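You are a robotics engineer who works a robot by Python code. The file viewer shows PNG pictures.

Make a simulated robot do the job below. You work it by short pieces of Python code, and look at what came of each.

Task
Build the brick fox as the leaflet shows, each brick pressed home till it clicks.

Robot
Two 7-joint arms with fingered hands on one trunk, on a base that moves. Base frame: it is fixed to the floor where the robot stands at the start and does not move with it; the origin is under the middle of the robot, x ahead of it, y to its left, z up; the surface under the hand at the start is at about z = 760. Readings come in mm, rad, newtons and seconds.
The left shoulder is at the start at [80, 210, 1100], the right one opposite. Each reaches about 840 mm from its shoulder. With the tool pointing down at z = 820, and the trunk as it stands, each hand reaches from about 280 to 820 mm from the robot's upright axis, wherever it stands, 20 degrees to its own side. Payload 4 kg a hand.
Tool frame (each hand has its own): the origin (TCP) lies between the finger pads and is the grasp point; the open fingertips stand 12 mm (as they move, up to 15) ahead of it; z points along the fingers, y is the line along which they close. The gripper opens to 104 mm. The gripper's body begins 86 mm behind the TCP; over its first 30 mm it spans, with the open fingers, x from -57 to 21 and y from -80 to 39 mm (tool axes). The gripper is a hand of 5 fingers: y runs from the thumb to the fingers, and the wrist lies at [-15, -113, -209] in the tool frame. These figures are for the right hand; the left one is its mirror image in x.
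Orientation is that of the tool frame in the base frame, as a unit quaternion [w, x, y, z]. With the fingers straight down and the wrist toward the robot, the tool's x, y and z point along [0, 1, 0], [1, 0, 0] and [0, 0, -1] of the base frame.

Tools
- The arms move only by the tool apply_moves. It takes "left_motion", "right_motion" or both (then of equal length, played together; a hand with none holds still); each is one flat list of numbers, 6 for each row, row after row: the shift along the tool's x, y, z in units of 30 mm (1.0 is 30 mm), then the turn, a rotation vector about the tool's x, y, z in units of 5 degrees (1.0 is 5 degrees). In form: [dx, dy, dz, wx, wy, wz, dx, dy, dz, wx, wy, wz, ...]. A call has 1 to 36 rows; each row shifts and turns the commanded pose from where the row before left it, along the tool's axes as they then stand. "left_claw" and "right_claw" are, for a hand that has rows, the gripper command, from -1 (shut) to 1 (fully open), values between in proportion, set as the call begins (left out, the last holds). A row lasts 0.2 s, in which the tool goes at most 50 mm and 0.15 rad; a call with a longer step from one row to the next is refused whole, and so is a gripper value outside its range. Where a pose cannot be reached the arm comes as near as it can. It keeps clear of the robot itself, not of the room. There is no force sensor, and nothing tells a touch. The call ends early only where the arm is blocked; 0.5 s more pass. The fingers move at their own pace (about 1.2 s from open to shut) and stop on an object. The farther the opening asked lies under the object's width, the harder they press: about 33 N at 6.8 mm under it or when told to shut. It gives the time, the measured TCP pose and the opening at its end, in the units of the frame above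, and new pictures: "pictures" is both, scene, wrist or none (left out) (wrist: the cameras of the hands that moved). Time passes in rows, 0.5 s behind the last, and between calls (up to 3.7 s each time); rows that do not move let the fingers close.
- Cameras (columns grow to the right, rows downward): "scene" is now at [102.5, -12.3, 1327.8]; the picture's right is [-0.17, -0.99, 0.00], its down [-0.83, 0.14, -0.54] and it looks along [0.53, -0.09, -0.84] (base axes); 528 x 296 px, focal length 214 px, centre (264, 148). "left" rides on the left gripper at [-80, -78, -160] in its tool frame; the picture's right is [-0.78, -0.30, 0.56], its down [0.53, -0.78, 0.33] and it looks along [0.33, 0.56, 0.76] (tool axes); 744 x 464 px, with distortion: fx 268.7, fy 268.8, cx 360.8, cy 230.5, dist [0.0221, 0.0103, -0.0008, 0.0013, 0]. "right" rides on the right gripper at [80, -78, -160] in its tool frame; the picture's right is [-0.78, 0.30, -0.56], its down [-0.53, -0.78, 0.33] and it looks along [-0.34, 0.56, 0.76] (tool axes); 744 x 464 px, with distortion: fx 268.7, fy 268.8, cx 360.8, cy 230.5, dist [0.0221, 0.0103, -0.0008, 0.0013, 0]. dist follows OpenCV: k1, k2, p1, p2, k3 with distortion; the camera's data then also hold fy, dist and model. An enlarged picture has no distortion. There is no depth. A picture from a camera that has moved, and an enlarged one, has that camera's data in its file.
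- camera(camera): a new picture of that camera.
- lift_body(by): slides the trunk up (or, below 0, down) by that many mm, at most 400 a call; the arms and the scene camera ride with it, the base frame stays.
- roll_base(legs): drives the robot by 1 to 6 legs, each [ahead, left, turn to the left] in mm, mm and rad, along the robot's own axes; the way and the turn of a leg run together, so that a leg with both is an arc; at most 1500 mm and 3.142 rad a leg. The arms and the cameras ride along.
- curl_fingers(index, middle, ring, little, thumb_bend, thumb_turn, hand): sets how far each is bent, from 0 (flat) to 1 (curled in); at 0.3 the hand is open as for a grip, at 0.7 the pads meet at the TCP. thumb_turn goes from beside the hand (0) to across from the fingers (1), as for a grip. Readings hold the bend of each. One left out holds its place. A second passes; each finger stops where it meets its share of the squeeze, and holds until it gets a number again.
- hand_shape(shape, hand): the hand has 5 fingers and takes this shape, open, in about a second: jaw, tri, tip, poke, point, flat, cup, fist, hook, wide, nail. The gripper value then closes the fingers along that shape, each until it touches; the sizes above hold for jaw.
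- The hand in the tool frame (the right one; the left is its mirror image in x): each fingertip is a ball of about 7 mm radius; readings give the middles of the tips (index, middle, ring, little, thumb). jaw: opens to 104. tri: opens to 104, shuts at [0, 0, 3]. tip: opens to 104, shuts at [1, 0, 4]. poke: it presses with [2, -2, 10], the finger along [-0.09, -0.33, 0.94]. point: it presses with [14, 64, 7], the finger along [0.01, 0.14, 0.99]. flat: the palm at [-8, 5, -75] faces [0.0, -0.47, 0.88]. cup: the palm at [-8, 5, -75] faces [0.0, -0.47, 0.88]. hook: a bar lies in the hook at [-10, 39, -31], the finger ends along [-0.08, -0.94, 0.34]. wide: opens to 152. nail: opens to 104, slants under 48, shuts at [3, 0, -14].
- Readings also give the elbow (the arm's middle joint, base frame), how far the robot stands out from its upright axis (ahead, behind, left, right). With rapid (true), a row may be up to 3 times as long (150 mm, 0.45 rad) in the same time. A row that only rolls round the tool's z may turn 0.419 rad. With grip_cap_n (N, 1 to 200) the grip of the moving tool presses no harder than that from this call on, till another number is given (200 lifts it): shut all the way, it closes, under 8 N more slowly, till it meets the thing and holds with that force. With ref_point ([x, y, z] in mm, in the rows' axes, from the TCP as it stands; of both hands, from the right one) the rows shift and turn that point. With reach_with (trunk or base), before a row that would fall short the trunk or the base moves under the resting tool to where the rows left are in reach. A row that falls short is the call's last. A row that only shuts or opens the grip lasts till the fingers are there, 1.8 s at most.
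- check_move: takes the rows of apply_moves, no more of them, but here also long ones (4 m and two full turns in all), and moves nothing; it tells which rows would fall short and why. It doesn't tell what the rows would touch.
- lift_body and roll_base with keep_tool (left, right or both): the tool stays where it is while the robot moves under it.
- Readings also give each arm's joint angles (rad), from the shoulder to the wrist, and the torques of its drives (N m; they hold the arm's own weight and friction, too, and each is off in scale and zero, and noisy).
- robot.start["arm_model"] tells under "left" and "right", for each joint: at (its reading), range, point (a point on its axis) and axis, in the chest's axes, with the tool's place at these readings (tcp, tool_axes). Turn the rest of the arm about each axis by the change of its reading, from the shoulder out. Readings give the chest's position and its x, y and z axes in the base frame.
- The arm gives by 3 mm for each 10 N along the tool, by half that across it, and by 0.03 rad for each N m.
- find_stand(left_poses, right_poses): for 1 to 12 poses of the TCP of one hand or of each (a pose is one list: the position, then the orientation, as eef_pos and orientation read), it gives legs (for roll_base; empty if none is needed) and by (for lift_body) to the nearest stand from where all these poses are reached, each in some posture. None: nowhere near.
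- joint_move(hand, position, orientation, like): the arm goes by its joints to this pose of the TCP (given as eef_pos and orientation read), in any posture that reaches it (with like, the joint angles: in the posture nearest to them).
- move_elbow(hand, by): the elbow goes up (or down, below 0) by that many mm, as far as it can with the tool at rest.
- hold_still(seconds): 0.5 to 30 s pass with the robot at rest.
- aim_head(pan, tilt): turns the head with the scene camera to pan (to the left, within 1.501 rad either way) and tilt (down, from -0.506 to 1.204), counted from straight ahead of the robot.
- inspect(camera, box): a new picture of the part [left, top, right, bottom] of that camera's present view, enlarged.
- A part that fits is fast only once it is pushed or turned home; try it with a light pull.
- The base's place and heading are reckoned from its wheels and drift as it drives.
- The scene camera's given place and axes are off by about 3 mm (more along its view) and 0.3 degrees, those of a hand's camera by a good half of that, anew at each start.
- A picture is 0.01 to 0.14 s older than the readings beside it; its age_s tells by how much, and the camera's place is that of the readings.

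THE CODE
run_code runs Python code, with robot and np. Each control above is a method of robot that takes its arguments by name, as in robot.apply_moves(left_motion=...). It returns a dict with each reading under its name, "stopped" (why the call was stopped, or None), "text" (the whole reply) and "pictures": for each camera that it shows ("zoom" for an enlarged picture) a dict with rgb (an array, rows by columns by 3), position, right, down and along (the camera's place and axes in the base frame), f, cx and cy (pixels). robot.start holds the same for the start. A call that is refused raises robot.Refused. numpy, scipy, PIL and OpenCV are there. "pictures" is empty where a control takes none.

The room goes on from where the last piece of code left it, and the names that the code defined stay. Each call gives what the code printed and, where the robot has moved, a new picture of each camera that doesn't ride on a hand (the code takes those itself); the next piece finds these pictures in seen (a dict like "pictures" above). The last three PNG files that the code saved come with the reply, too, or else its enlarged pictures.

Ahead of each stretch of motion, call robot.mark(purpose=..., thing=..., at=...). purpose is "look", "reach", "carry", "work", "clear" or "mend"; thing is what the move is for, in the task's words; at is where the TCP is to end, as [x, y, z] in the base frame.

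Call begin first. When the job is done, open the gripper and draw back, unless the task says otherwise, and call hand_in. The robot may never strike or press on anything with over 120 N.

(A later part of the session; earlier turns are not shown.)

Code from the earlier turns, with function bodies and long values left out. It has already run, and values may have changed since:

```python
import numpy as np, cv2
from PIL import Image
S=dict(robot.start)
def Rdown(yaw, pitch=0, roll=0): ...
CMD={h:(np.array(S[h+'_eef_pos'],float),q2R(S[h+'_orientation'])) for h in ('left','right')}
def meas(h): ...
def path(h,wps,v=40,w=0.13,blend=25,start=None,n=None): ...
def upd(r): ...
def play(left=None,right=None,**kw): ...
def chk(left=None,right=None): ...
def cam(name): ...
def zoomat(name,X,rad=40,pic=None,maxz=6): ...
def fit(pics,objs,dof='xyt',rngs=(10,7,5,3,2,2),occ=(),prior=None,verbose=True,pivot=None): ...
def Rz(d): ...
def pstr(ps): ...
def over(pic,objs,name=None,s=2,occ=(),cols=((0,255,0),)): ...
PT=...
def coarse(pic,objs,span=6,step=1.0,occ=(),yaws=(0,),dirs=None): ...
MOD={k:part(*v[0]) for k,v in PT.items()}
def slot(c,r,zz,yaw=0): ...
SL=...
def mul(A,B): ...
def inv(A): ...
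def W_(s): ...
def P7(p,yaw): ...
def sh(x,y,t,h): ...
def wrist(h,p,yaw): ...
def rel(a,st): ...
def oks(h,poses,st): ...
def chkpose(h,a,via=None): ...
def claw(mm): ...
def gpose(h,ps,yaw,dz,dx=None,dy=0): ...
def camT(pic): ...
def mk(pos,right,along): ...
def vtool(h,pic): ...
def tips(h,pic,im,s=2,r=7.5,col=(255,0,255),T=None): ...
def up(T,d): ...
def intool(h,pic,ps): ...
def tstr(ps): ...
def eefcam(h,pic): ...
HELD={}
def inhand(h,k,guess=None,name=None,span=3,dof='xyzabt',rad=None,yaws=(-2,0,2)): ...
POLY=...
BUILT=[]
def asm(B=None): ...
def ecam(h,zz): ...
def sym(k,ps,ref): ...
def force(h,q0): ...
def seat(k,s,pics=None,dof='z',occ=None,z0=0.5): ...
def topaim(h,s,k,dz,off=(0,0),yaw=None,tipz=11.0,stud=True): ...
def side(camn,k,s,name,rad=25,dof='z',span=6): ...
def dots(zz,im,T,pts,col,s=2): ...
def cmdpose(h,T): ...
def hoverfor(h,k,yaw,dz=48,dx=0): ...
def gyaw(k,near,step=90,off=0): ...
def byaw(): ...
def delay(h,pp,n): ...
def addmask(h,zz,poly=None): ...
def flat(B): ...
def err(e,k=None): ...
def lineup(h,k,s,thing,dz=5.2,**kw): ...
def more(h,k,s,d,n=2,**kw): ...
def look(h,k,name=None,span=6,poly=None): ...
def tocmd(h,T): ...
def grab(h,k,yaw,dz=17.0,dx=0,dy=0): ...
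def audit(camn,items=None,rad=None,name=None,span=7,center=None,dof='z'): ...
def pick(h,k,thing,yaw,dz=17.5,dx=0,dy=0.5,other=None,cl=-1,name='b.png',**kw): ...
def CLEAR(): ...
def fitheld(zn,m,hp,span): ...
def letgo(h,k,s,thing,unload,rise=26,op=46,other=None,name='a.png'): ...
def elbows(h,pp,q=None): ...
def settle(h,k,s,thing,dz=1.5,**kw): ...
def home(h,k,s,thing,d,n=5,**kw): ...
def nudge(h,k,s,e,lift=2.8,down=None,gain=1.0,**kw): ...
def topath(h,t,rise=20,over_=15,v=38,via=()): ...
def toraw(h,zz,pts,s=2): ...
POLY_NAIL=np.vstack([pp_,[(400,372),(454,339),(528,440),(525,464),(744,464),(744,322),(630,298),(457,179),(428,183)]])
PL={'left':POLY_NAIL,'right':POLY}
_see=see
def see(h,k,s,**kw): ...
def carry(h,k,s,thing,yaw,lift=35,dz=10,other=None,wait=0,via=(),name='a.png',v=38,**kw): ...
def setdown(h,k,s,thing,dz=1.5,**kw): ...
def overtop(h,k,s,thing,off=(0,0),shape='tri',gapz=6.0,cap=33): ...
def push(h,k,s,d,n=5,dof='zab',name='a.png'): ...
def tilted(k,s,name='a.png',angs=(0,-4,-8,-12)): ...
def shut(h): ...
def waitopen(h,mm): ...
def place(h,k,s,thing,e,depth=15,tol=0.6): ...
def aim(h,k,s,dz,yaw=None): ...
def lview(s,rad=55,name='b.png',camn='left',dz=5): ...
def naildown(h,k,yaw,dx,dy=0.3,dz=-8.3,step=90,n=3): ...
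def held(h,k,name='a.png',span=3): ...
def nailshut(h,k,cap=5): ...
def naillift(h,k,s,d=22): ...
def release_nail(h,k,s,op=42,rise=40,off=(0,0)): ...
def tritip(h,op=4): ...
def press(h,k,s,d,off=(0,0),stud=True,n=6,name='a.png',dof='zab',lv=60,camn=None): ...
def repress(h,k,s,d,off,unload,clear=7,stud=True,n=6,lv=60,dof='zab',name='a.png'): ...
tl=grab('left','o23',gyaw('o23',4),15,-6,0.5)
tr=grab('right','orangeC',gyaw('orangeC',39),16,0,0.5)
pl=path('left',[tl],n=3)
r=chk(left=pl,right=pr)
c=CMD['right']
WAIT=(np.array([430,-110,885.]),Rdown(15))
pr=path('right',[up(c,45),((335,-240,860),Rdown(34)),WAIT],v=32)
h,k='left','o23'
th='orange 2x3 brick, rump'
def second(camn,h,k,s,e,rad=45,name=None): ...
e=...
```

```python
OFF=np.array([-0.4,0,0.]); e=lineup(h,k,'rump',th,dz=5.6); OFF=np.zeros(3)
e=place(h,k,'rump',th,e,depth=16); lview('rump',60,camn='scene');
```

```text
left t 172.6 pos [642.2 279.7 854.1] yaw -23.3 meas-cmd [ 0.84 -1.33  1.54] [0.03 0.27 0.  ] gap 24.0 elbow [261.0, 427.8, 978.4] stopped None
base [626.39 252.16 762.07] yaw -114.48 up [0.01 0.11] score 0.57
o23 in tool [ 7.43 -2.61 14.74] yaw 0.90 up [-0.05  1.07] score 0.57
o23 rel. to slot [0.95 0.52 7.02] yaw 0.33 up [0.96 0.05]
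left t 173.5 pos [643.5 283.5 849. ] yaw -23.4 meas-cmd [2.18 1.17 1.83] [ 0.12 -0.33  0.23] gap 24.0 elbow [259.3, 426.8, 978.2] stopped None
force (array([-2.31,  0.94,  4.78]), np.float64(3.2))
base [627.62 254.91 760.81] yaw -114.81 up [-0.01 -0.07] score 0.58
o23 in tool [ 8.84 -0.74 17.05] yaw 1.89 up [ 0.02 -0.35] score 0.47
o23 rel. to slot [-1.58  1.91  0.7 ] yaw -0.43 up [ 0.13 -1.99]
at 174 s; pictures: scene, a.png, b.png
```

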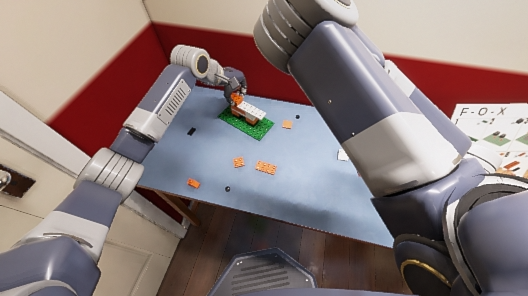

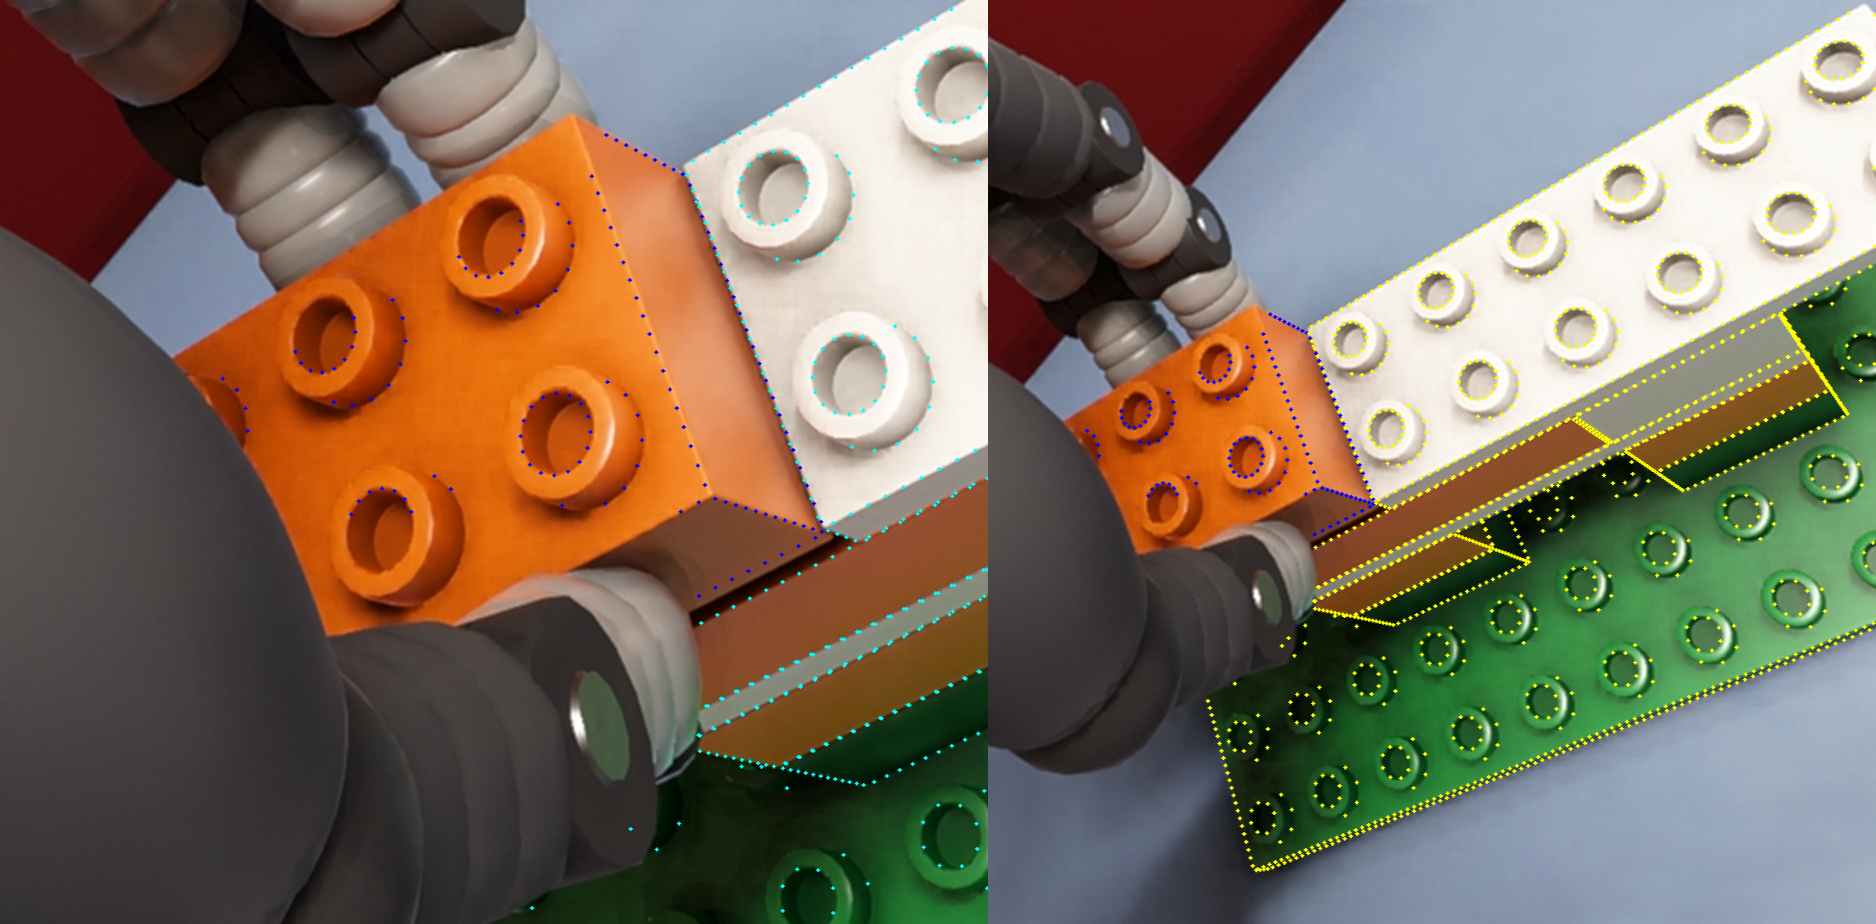

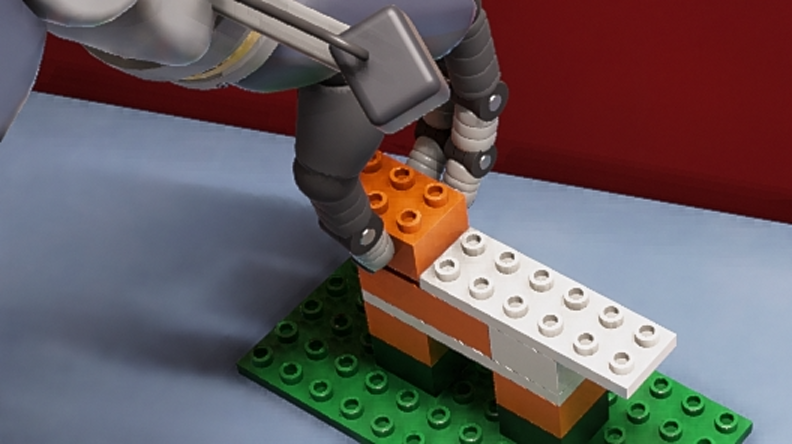

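```python
def see(h,k,s,**kw):
    kw.setdefault('poly',PL[h]); name=kw.pop('name','a.png'); H0=HELD.get(h)
    if not kw.get('held',True): return _see(h,k,s,name=name,**kw)
    import io,contextlib
    with contextlib.redirect_stdout(io.StringIO()): _see(h,k,s,name=None,**kw)
    E=meas(h); m=MOD[k]; A=[x for x,(kk,ss) in zip(asm(),[(0,0)]+BUILT) if ss!=s]; T=W_(s); rd=m['kind']=='round'; best=None
    g0=mul(E,H0); starts=[g0,mul(E,HELD[h])]
    if np.linalg.norm(g0[0]-T[0])<6.5: starts+=[sym(k,up(T,z_),g0) for z_ in (0.3,2,4)]
    for g in starts:
        o=fit(see.zn,[(m,g)],'xyzab' if rd else 'xyzabt',rngs=(5,4,3,2,2),verbose=False,occ=A,prior={'a':1.0,'b':1.0} if rd else None)
        if best is None or fit.score>best[0]: best=(fit.score,o)
    see.hs,o=best; hp=o[0][1]; HELD[h]=mul(inv(E),hp); e=mul(inv(T),sym(k,hp,T))
    print('base',pstr(PT['base'][1]),'score %.2f'%see.bs); print(k,'in tool',tstr(HELD[h]),'score %.2f'%see.hs); print(k,'rel. to slot',pstr(e))
    if name: Image.fromarray(np.hstack([over(see.zn,o+A,cols=[(0,0,255)]+[(0,255,255)]*len(A),s=2)[:,250:-250],over(see.zw,o+A,cols=[(0,0,255)]+[(255,255,0)]*len(A),s=2)[:,300:-300]])).save(name)
    return e
e=see(h,k,'rump',span=3); second('scene',h,k,'rump',e);
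```

```text
base [627.61 254.91 760.84] yaw -114.82 up [-0.01 -0.08] score 0.57
o23 in tool [ 7.65 -2.64 14.59] yaw 1.15 up [-0.31  1.29] score 0.56
o23 rel. to slot [-0.34 -0.02  3.08] yaw 0.32 up [ 0.41 -0.34]
scene base 0.59 o23 [-0.99  0.2   2.69] yaw 0.71 up [ 0.41 -0.34] 0.39
at 174 s; pictures: a.png
```

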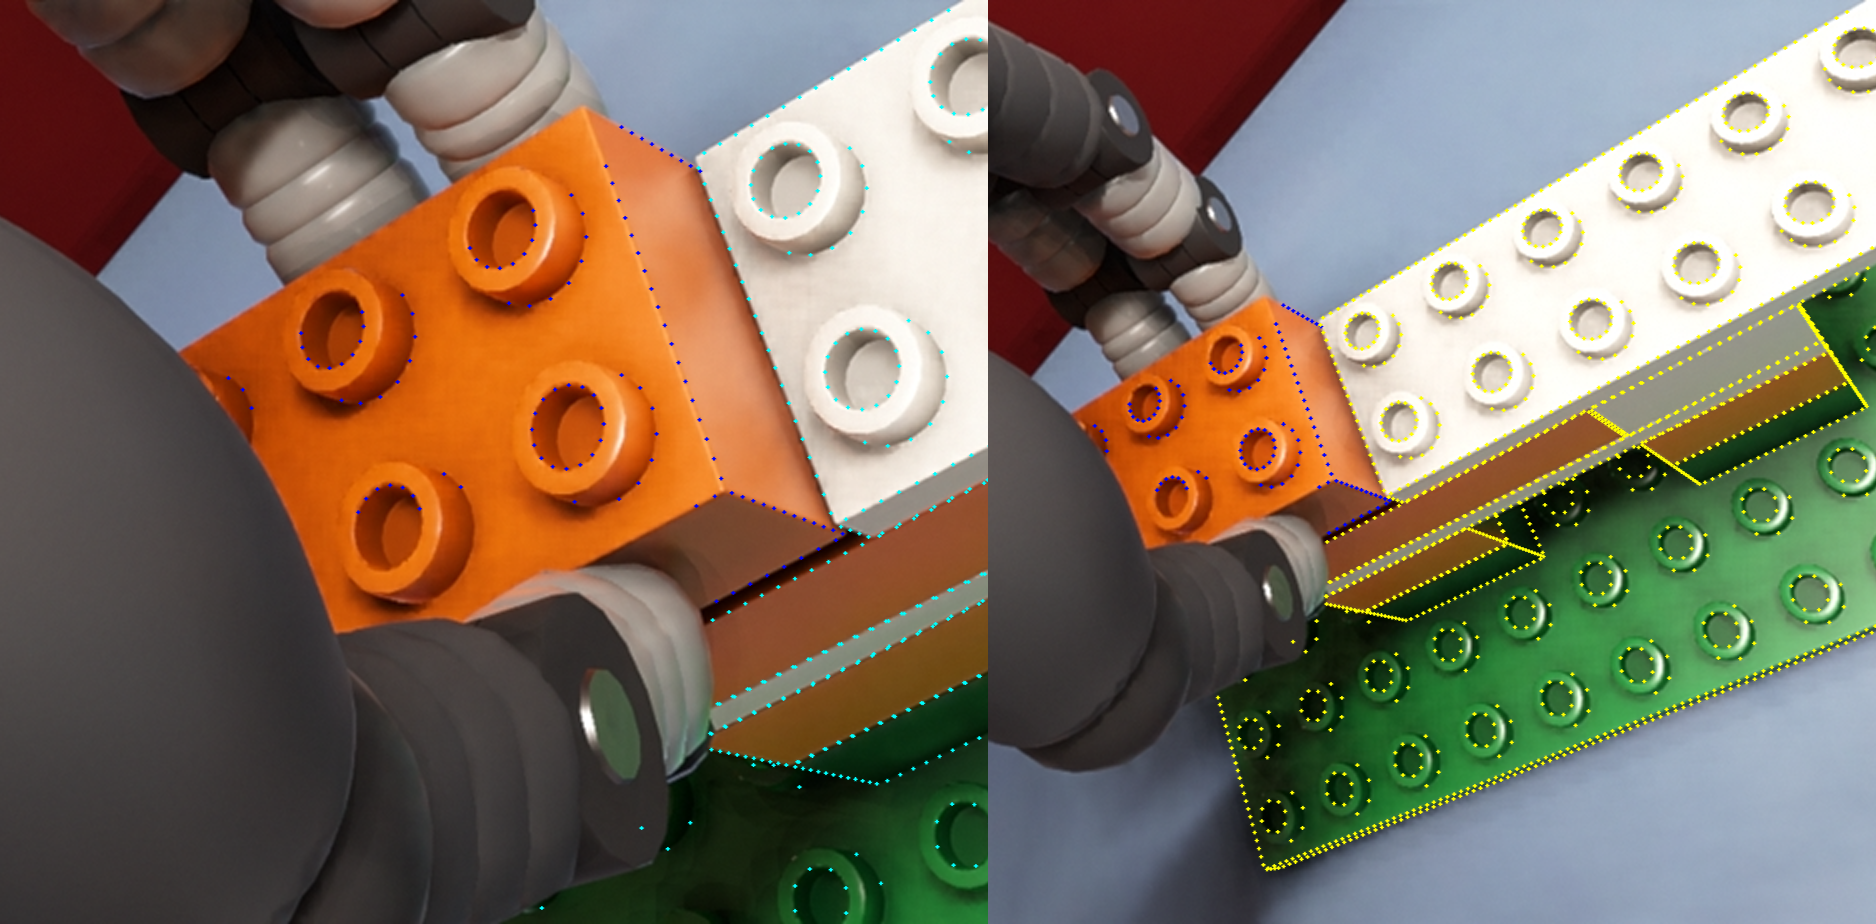

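```python
e=home(h,k,'rump',th,15); lview('rump',60,camn='scene');
```

```text
left t 174.7 pos [642.5 282.2 845.6] yaw -23.7 meas-cmd [ 1.18 -0.13 13.43] [-0.35 -0.64 -0.09] gap 24.1 elbow [261.8, 425.9, 977.8] stopped None
force (array([-2.58,  2.4 , 19.37]), np.float64(17.3))
base [626.15 252.93 762.22] yaw -114.72 up [-0.07  0.16] score 0.55
o23 in tool [ 7.89 -1.84 15.32] yaw 1.31 up [0.41 1.14] score 0.44
o23 rel. to slot [-1.11  1.35 -2.33] yaw -0.28 up [-0.41 -0.83]
seat o23 [-0.   -0.   -0.22] yaw 0.00 up [ 0. -0.] score 0.36
at 175 s; pictures: scene, a.png, b.png
```

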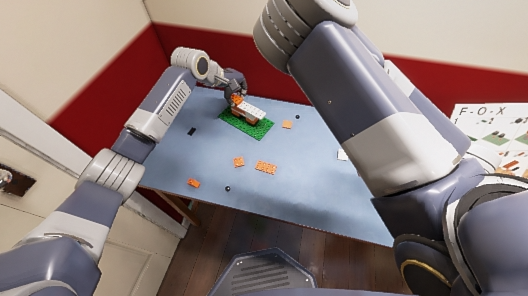

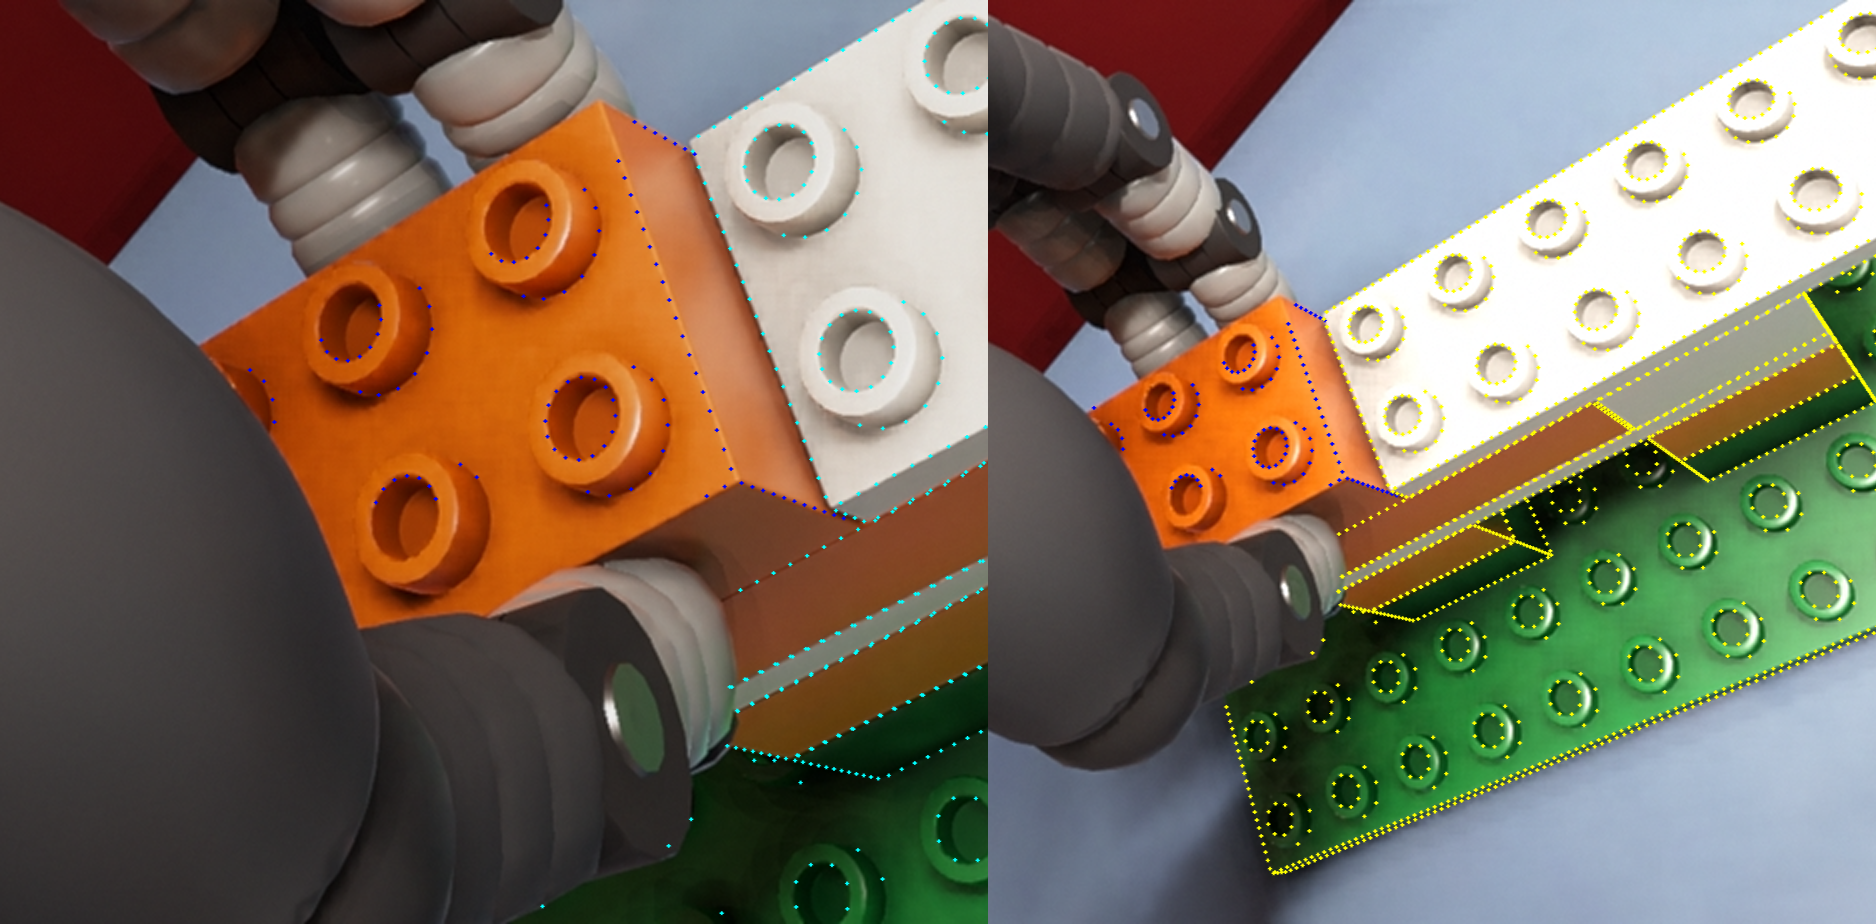

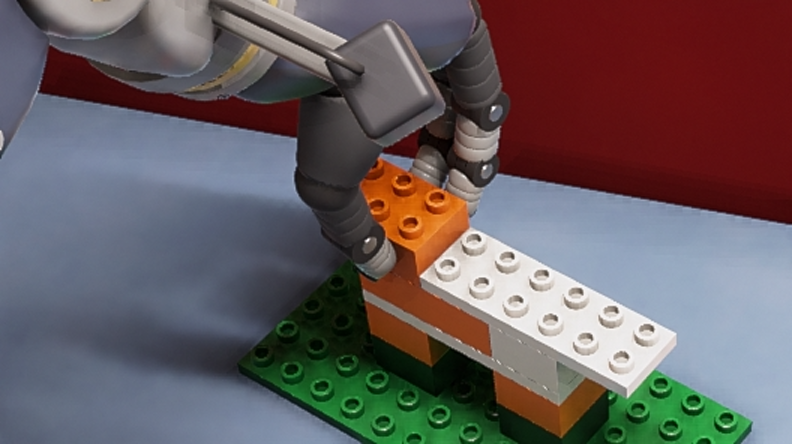

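```python
BUILT.append(('o23','rump'))
e=letgo(h,k,'rump',th,12,rise=32,op=46)
k='oplate22'; th='orange 2x2 plate, snout'; t=hoverfor(h,k,gyaw(k,-65),dz=44,dx=1.2)
pp=path(h,[((560,275,890),Rdown(-38)),((470,245,850),Rdown(-60)),t],v=40); r=chk(left=pp)
if 'short' not in r['text']:
    robot.mark(purpose='reach',thing=th,at=[float(x) for x in t[0]]); play(left=pp,grip_cap_n=200)
    upd(robot.hand_shape(shape='nail',hand=h)); PL[h]=POLY_NAIL; print(S['left_fingertips']); look(h,k,name='b.png'); audit('scene',rad=80,name='c.png')
```

```text
left t 176.3 pos [640.7 282.3 845.6] yaw -23.8 meas-cmd [-0.62 -0.03  1.43] [-0.12  0.05 -0.19] gap 23.8 elbow [258.8, 429.3, 976.9] stopped None
left t 178.3 pos [641.2 283.4 876.6] yaw -23.8 meas-cmd [-0.12  1.07  0.43] [-0.06 -0.04 -0.19] gap 45.4 elbow [266.8, 432.4, 990.2] stopped None
base [624.44 253.94 761.3 ] yaw -115.06 up [-0.16 -0.02] score 0.54
seat o23 [ 0.   -0.   -0.15] yaw 0.00 up [-0. -0.] score 0.51
every row is in reach
left fingertips at the last pose, as now bent (base frame): [[456.0, 207.0, 801.0], [472.0, 215.0, 801.0], [471.0, 255.0, 861.0], [481.0, 261.0, 867.0], [439.0, 267.0, 802.0]]
left t 180.3 pos [449.7 239.1 805.4] yaw -64.8 meas-cmd [-1.33  1.05  1.4 ] [-0.22 -0.05  0.27] gap 45.4 elbow [154.3, 452.5, 905.5] stopped None
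[[0.4, 56.5, 2.9], [9.4, -3.0, -43.3], [25.4, -7.4, -55.6], [35.9, -8.6, -61.6], [-0.4, -59.0, 2.1]]
left oplate22 [448.73 237.34 760.81] yaw 114.80 up [0. 0.] moved 1.2 score 0.63
scene base [626.79 256.31 756.48] yaw -115.01 up [0. 0.] 0.48
seat blackB [0.   0.   0.26] yaw -0.00 up [0. 0.] score 0.75
seat blackA [0.   0.   0.22] yaw -0.00 up [0. 0.] score 0.68
seat orangeA [ 0.    0.   -0.04] yaw -0.00 up [0. 0.] score 0.77
seat orangeB [0.   0.   0.05] yaw -0.00 up [0. 0.] score 0.75
seat wplateA [0.   0.   0.07] yaw -0.00 up [0. 0.] score 0.50
seat white22 [0.   0.   6.71] yaw -0.00 up [0. 0.] score 0.40
seat o24 [0.   0.   0.37] yaw -0.00 up [0. 0.] score 0.57
seat wplateB [0.   0.   0.26] yaw -0.00 up [0. 0.] score 0.55
seat o23 [0.   0.   0.15] yaw -0.00 up [0. 0.] score 0.58
at 181 s; pictures: scene, a.png, b.png, c.png
```

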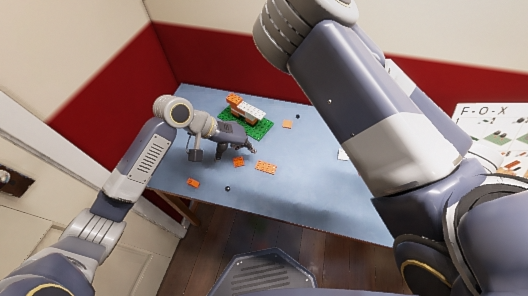

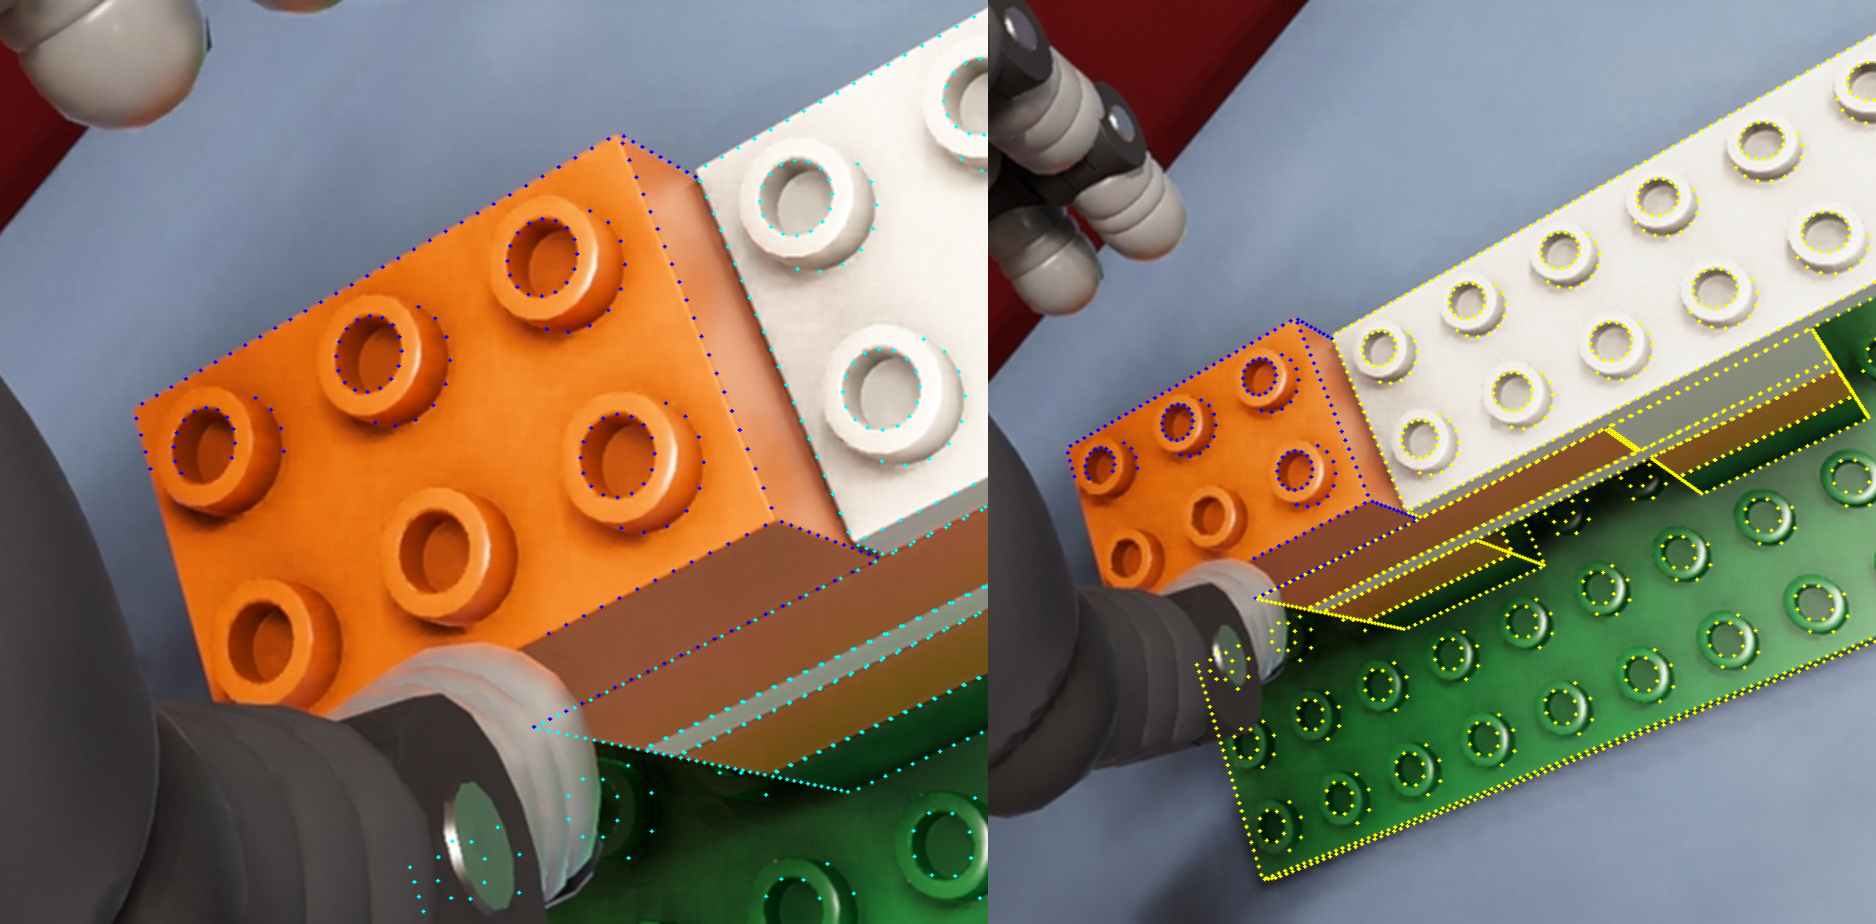

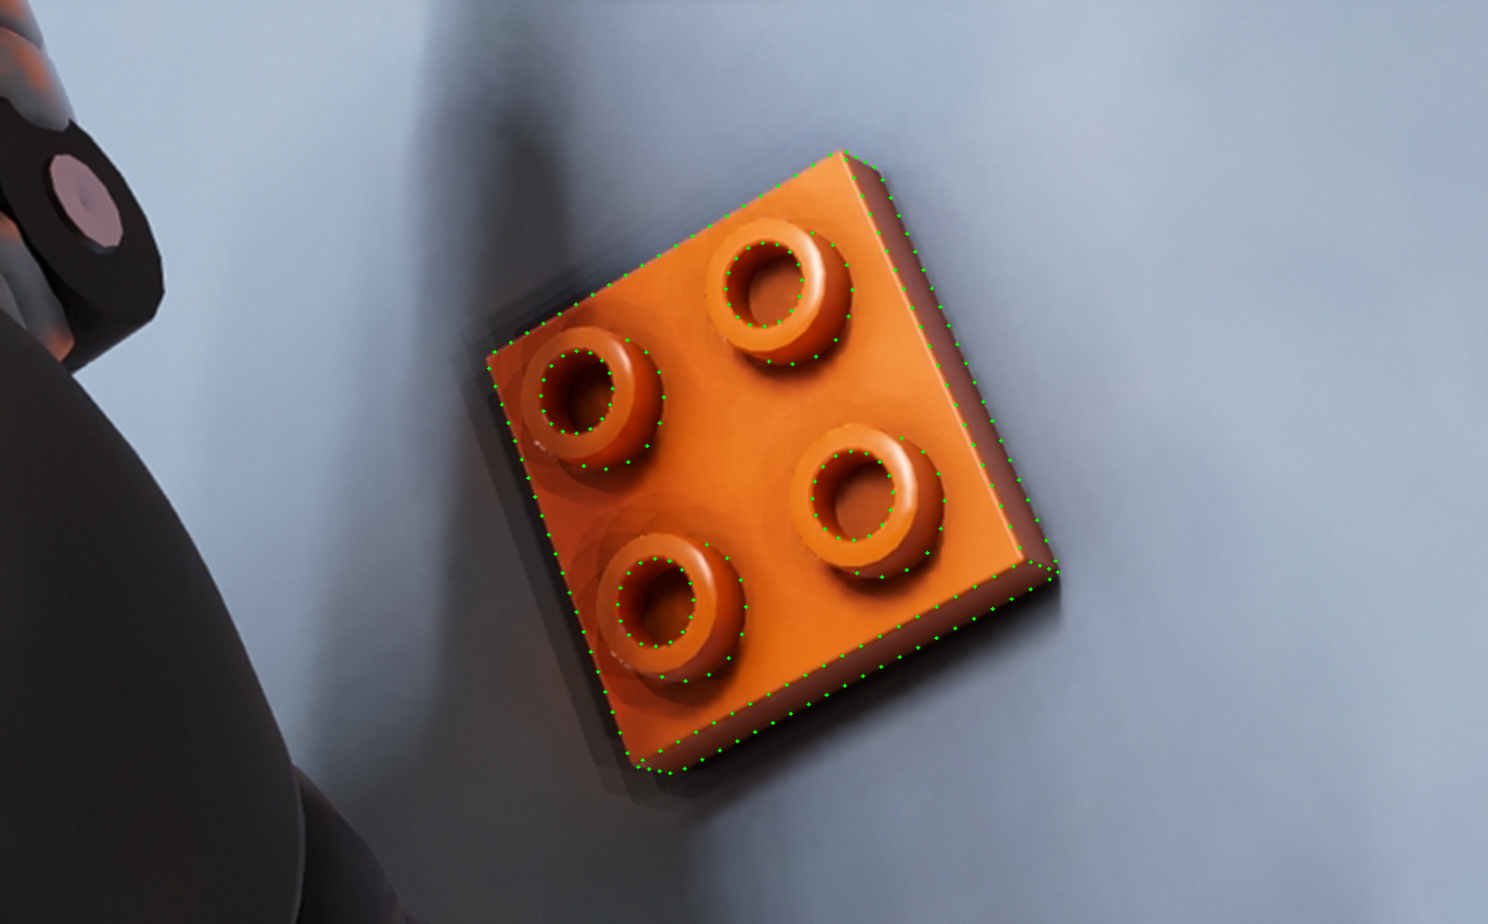

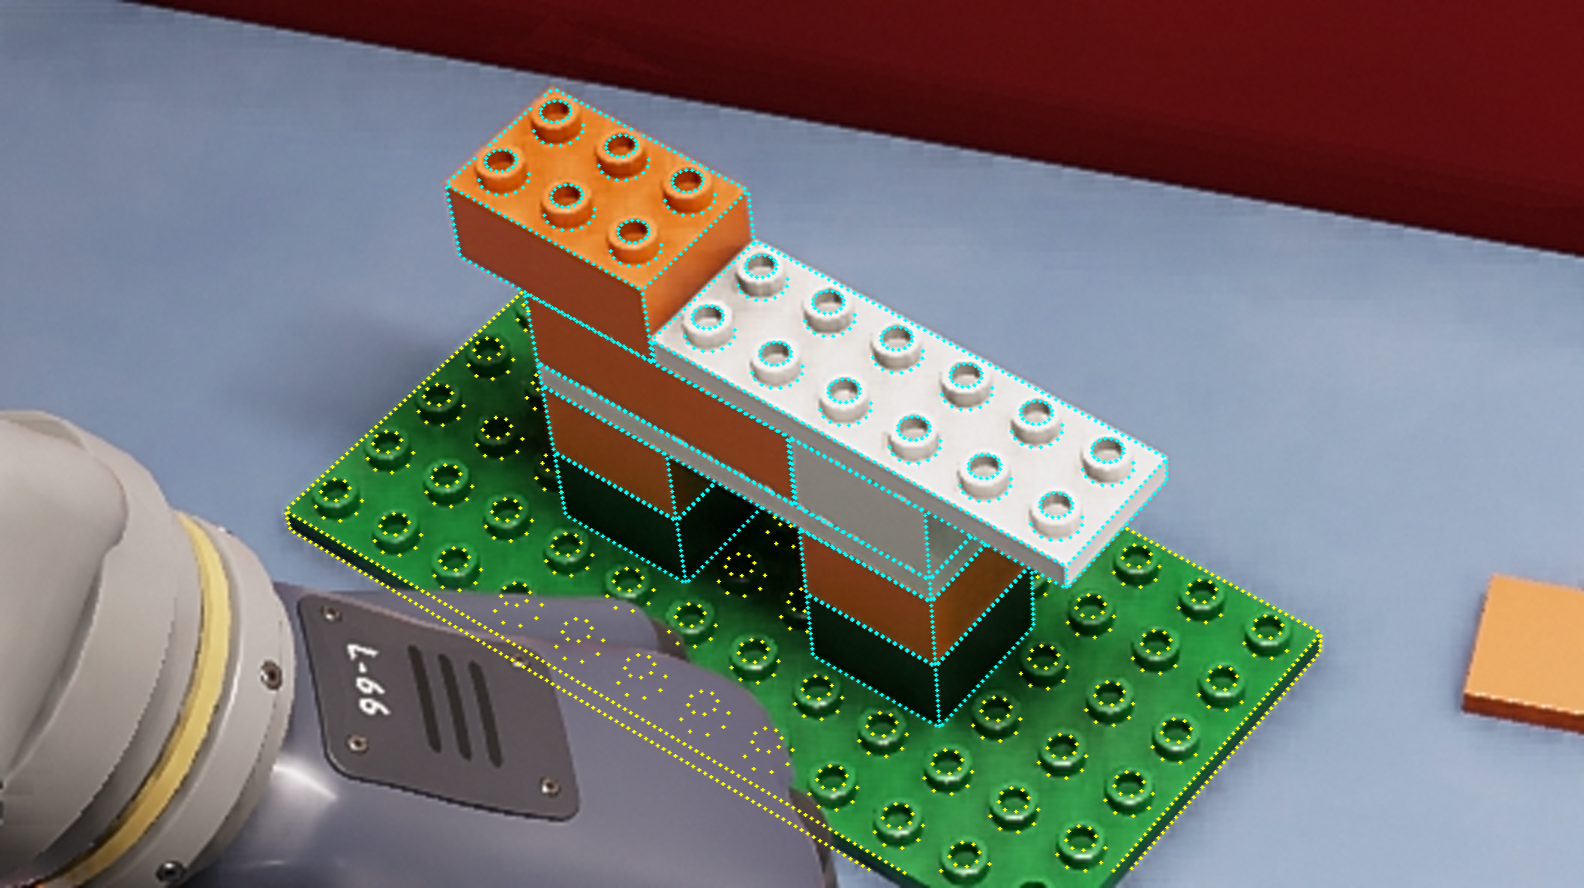

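```python
def nailpick(h,k,s,yaw,op,dx,dy=0.3,step=90,dz=-8.6,pre=True,cap=5):
    if pre:
        t=grab(h,k,gyaw(k,yaw,step) if step else yaw,16,dx,dy); robot.mark(purpose='reach',thing=th,at=[float(x) for x in up(t,-24)[0]])
        play(**{h:[CMD[h]]+path(h,[t],n=4),h+'_claw':claw(op)}); print(S[h+'_fingertips'])
        if not waitopen(h,op): print('FINGERS'); return False
    look(h,k,span=3,poly=POLY_NAIL)
    if look.score<0.25 or look.moved>5: over(look.zz,[(MOD[k],PT[k][1])],'a.png'); print('NOT FOUND'); return False
    f=naildown(h,k,yaw,dx,dy,dz=dz,step=step)
    if not(1.0<f<7 and abs(HELD[h][0][1])<3 and look.moved<3): over(look.zz,[(MOD[k],PT[k][1])],'a.png'); print('CHECK'); return False
    if nailshut(h,k,cap)<0.25: print('CHECK'); return False
    return naillift(h,k,s)>0.25
nailpick(h,k,'snout',-65,42,2.0)
```

```text
left t 183.5 pos [451.6 236.8 774.7] yaw -65.3 meas-cmd [-0.2  -0.06 -0.31] [-0.36  0.04  0.18] gap 42.0 elbow [148.0, 442.3, 897.0] stopped None
[[-0.6, 27.6, -13.8], [9.2, -3.6, -47.5], [24.5, -6.7, -54.7], [35.9, -8.6, -61.6], [-0.9, -28.7, -15.3]]
left oplate22 [449.6  236.97 760.69] yaw 114.85 up [0. 0.] moved 0.9 score 0.62
left t 184.5 pos [450.6 237.6 754.9] yaw -65.4 meas-cmd [-1.14  0.01  2.5 ] [-0.19  0.31 -0.07] gap 42.4 elbow [141.0, 439.4, 890.7] stopped None
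(array([-0.3 ,  0.88,  2.32]), np.float64(1.7)) [-0.6, 27.6, -13.8] [-0.9, -28.7, -15.3]
left oplate22 [449.47 236.74 762.4 ] yaw 114.80 up [0. 0.] moved 0.3 score 0.52
 before closing [-1.41  0.28 -7.5 ] yaw -90.20 up [-0.18 -0.27]
left t 186.0 pos [450.5 237.9 755.1] yaw -65.4 meas-cmd [-1.24  0.31  2.7 ] [-0.19  0.31 -0.07] gap 26.2 elbow [141.0, 439.4, 890.7] stopped None
[-1.8, 19.9, -12.7] [-2.3, -21.7, -15.2]
oplate22 in tool [-1.78 -1.86 -7.51] yaw -89.66 up [-0.09  0.05] z 762.6 score 0.52
left t 187.4 pos [452.5 237.8 776.1] yaw -65.4 meas-cmd [0.76 0.21 1.7 ] [-0.19  0.31 -0.07] gap 25.8 elbow [151.5, 449.0, 899.2] stopped None
[-3.0, 19.7, -12.6] [-2.3, -21.7, -15.2]
oplate22 in tool [-1.67 -1.73 -6.67] yaw -89.55 up [-3.99  0.25] z 782.8 score 0.51
at 187 s; pictures: scene, a.png
```

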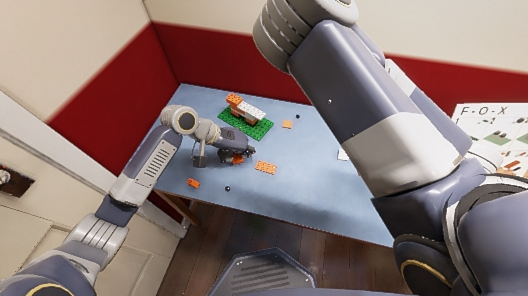

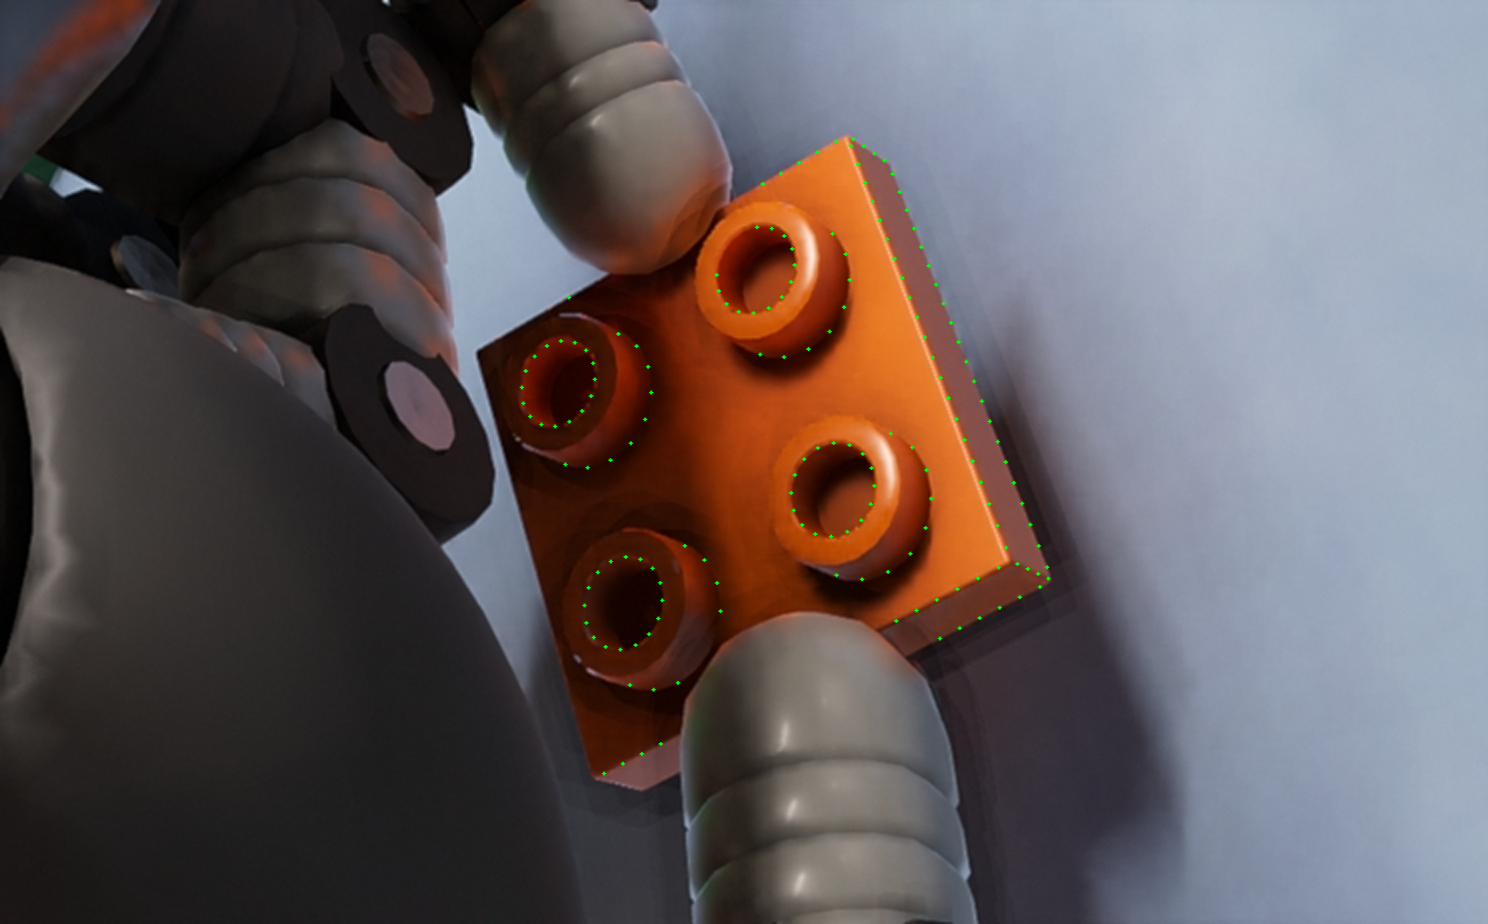

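```python
e=carry(h,k,'snout',th,byaw()+90,lift=60,dz=10,v=34); lview('snout',50,camn='scene');
```

```text
every row is in reach
left fingertips at the last pose, as now bent (base frame): [[616.0, 186.0, 853.0], [601.0, 209.0, 896.0], [605.0, 225.0, 902.0], [610.0, 236.0, 907.0], [579.0, 205.0, 855.0]]
left t 189.7 pos [597.6 197.1 841.1] yaw -24.7 meas-cmd [-0.84  1.02  1.54] [-0.01  0.07 -0.22] gap 25.8 elbow [251.5, 409.3, 955.5] stopped None
base [623.65 254.52 761.48] yaw -115.12 up [0.06 0.13] score 0.58
oplate22 in tool [-1.4  -1.65 -6.29] yaw -89.35 up [-6.02  0.11] score 0.60
oplate22 rel. to slot [ 0.28 -0.89  9.01] yaw -0.28 up [ 2.59 -0.16]
at 190 s; pictures: scene, a.png, b.png
```

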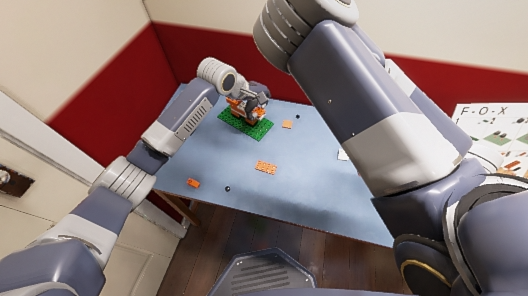

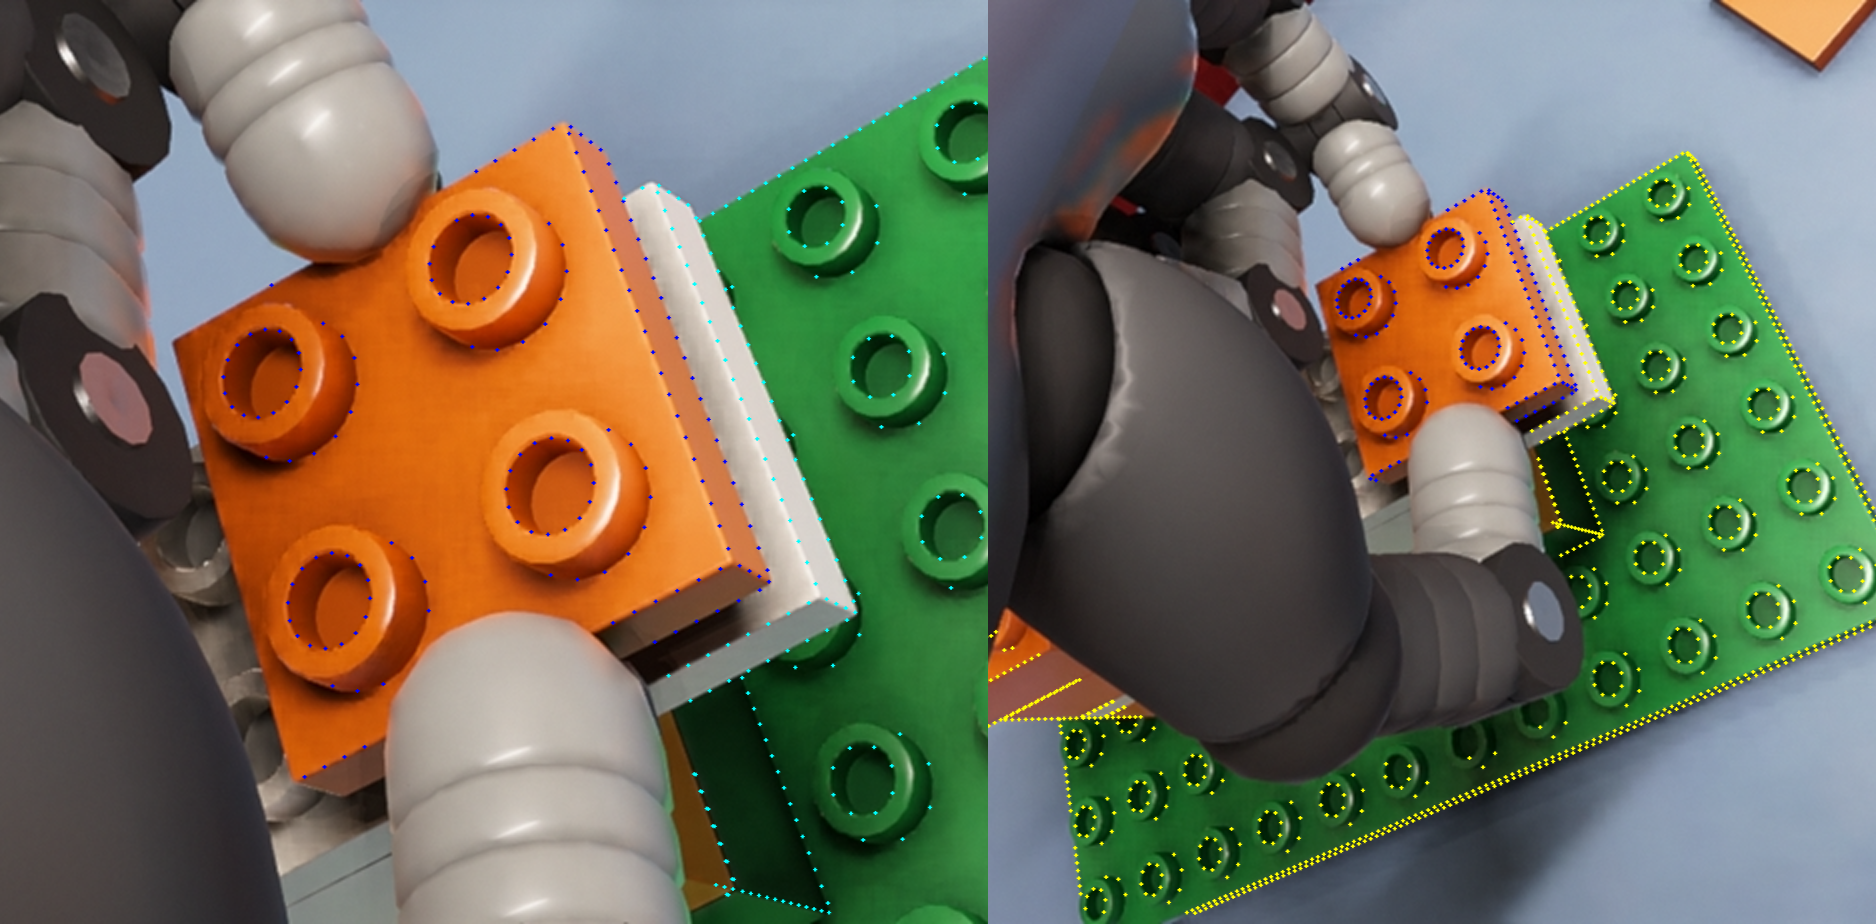

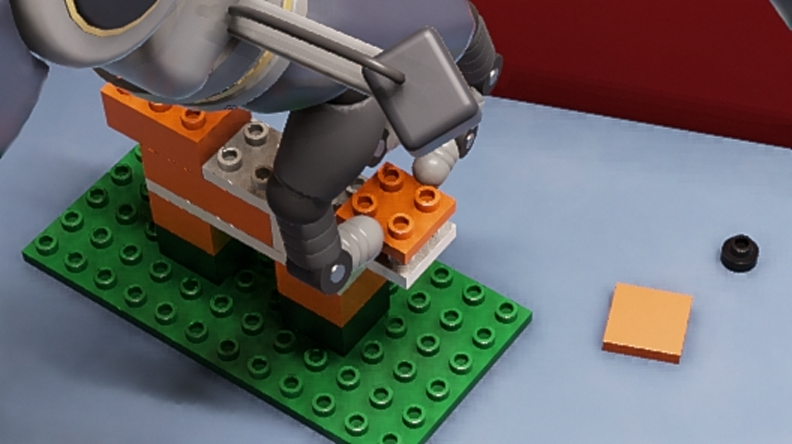

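```python
e=settle(h,k,'snout',th,dz=1.5)
if err(e,k)>0.55 and err(e,k)<2.5 and see.hs>0.35: e=nudge(h,k,'snout',e,lift=2.2,down=3.0)
print(err(e,k)); lview('snout',50,camn='scene');
```

```text
left t 190.7 pos [599.2 196.1 835.5] yaw -24.3 meas-cmd [-0.02  0.4   3.5 ] [ 0.   -0.16 -0.02] gap 25.8 elbow [250.9, 406.2, 953.5] stopped None
force (array([-1.15,  0.81,  4.31]), np.float64(3.4))
base [624.1  254.07 762.22] yaw -114.98 up [ 0.   -0.05] score 0.57
oplate22 in tool [-1.47 -1.66 -6.43] yaw -89.26 up [-5.99 -0.13] score 0.59
oplate22 rel. to slot [-0.19  0.19  3.07] yaw -0.01 up [-0.1  -0.47]
0.26781377282523905
at 191 s; pictures: scene, a.png, b.png
```

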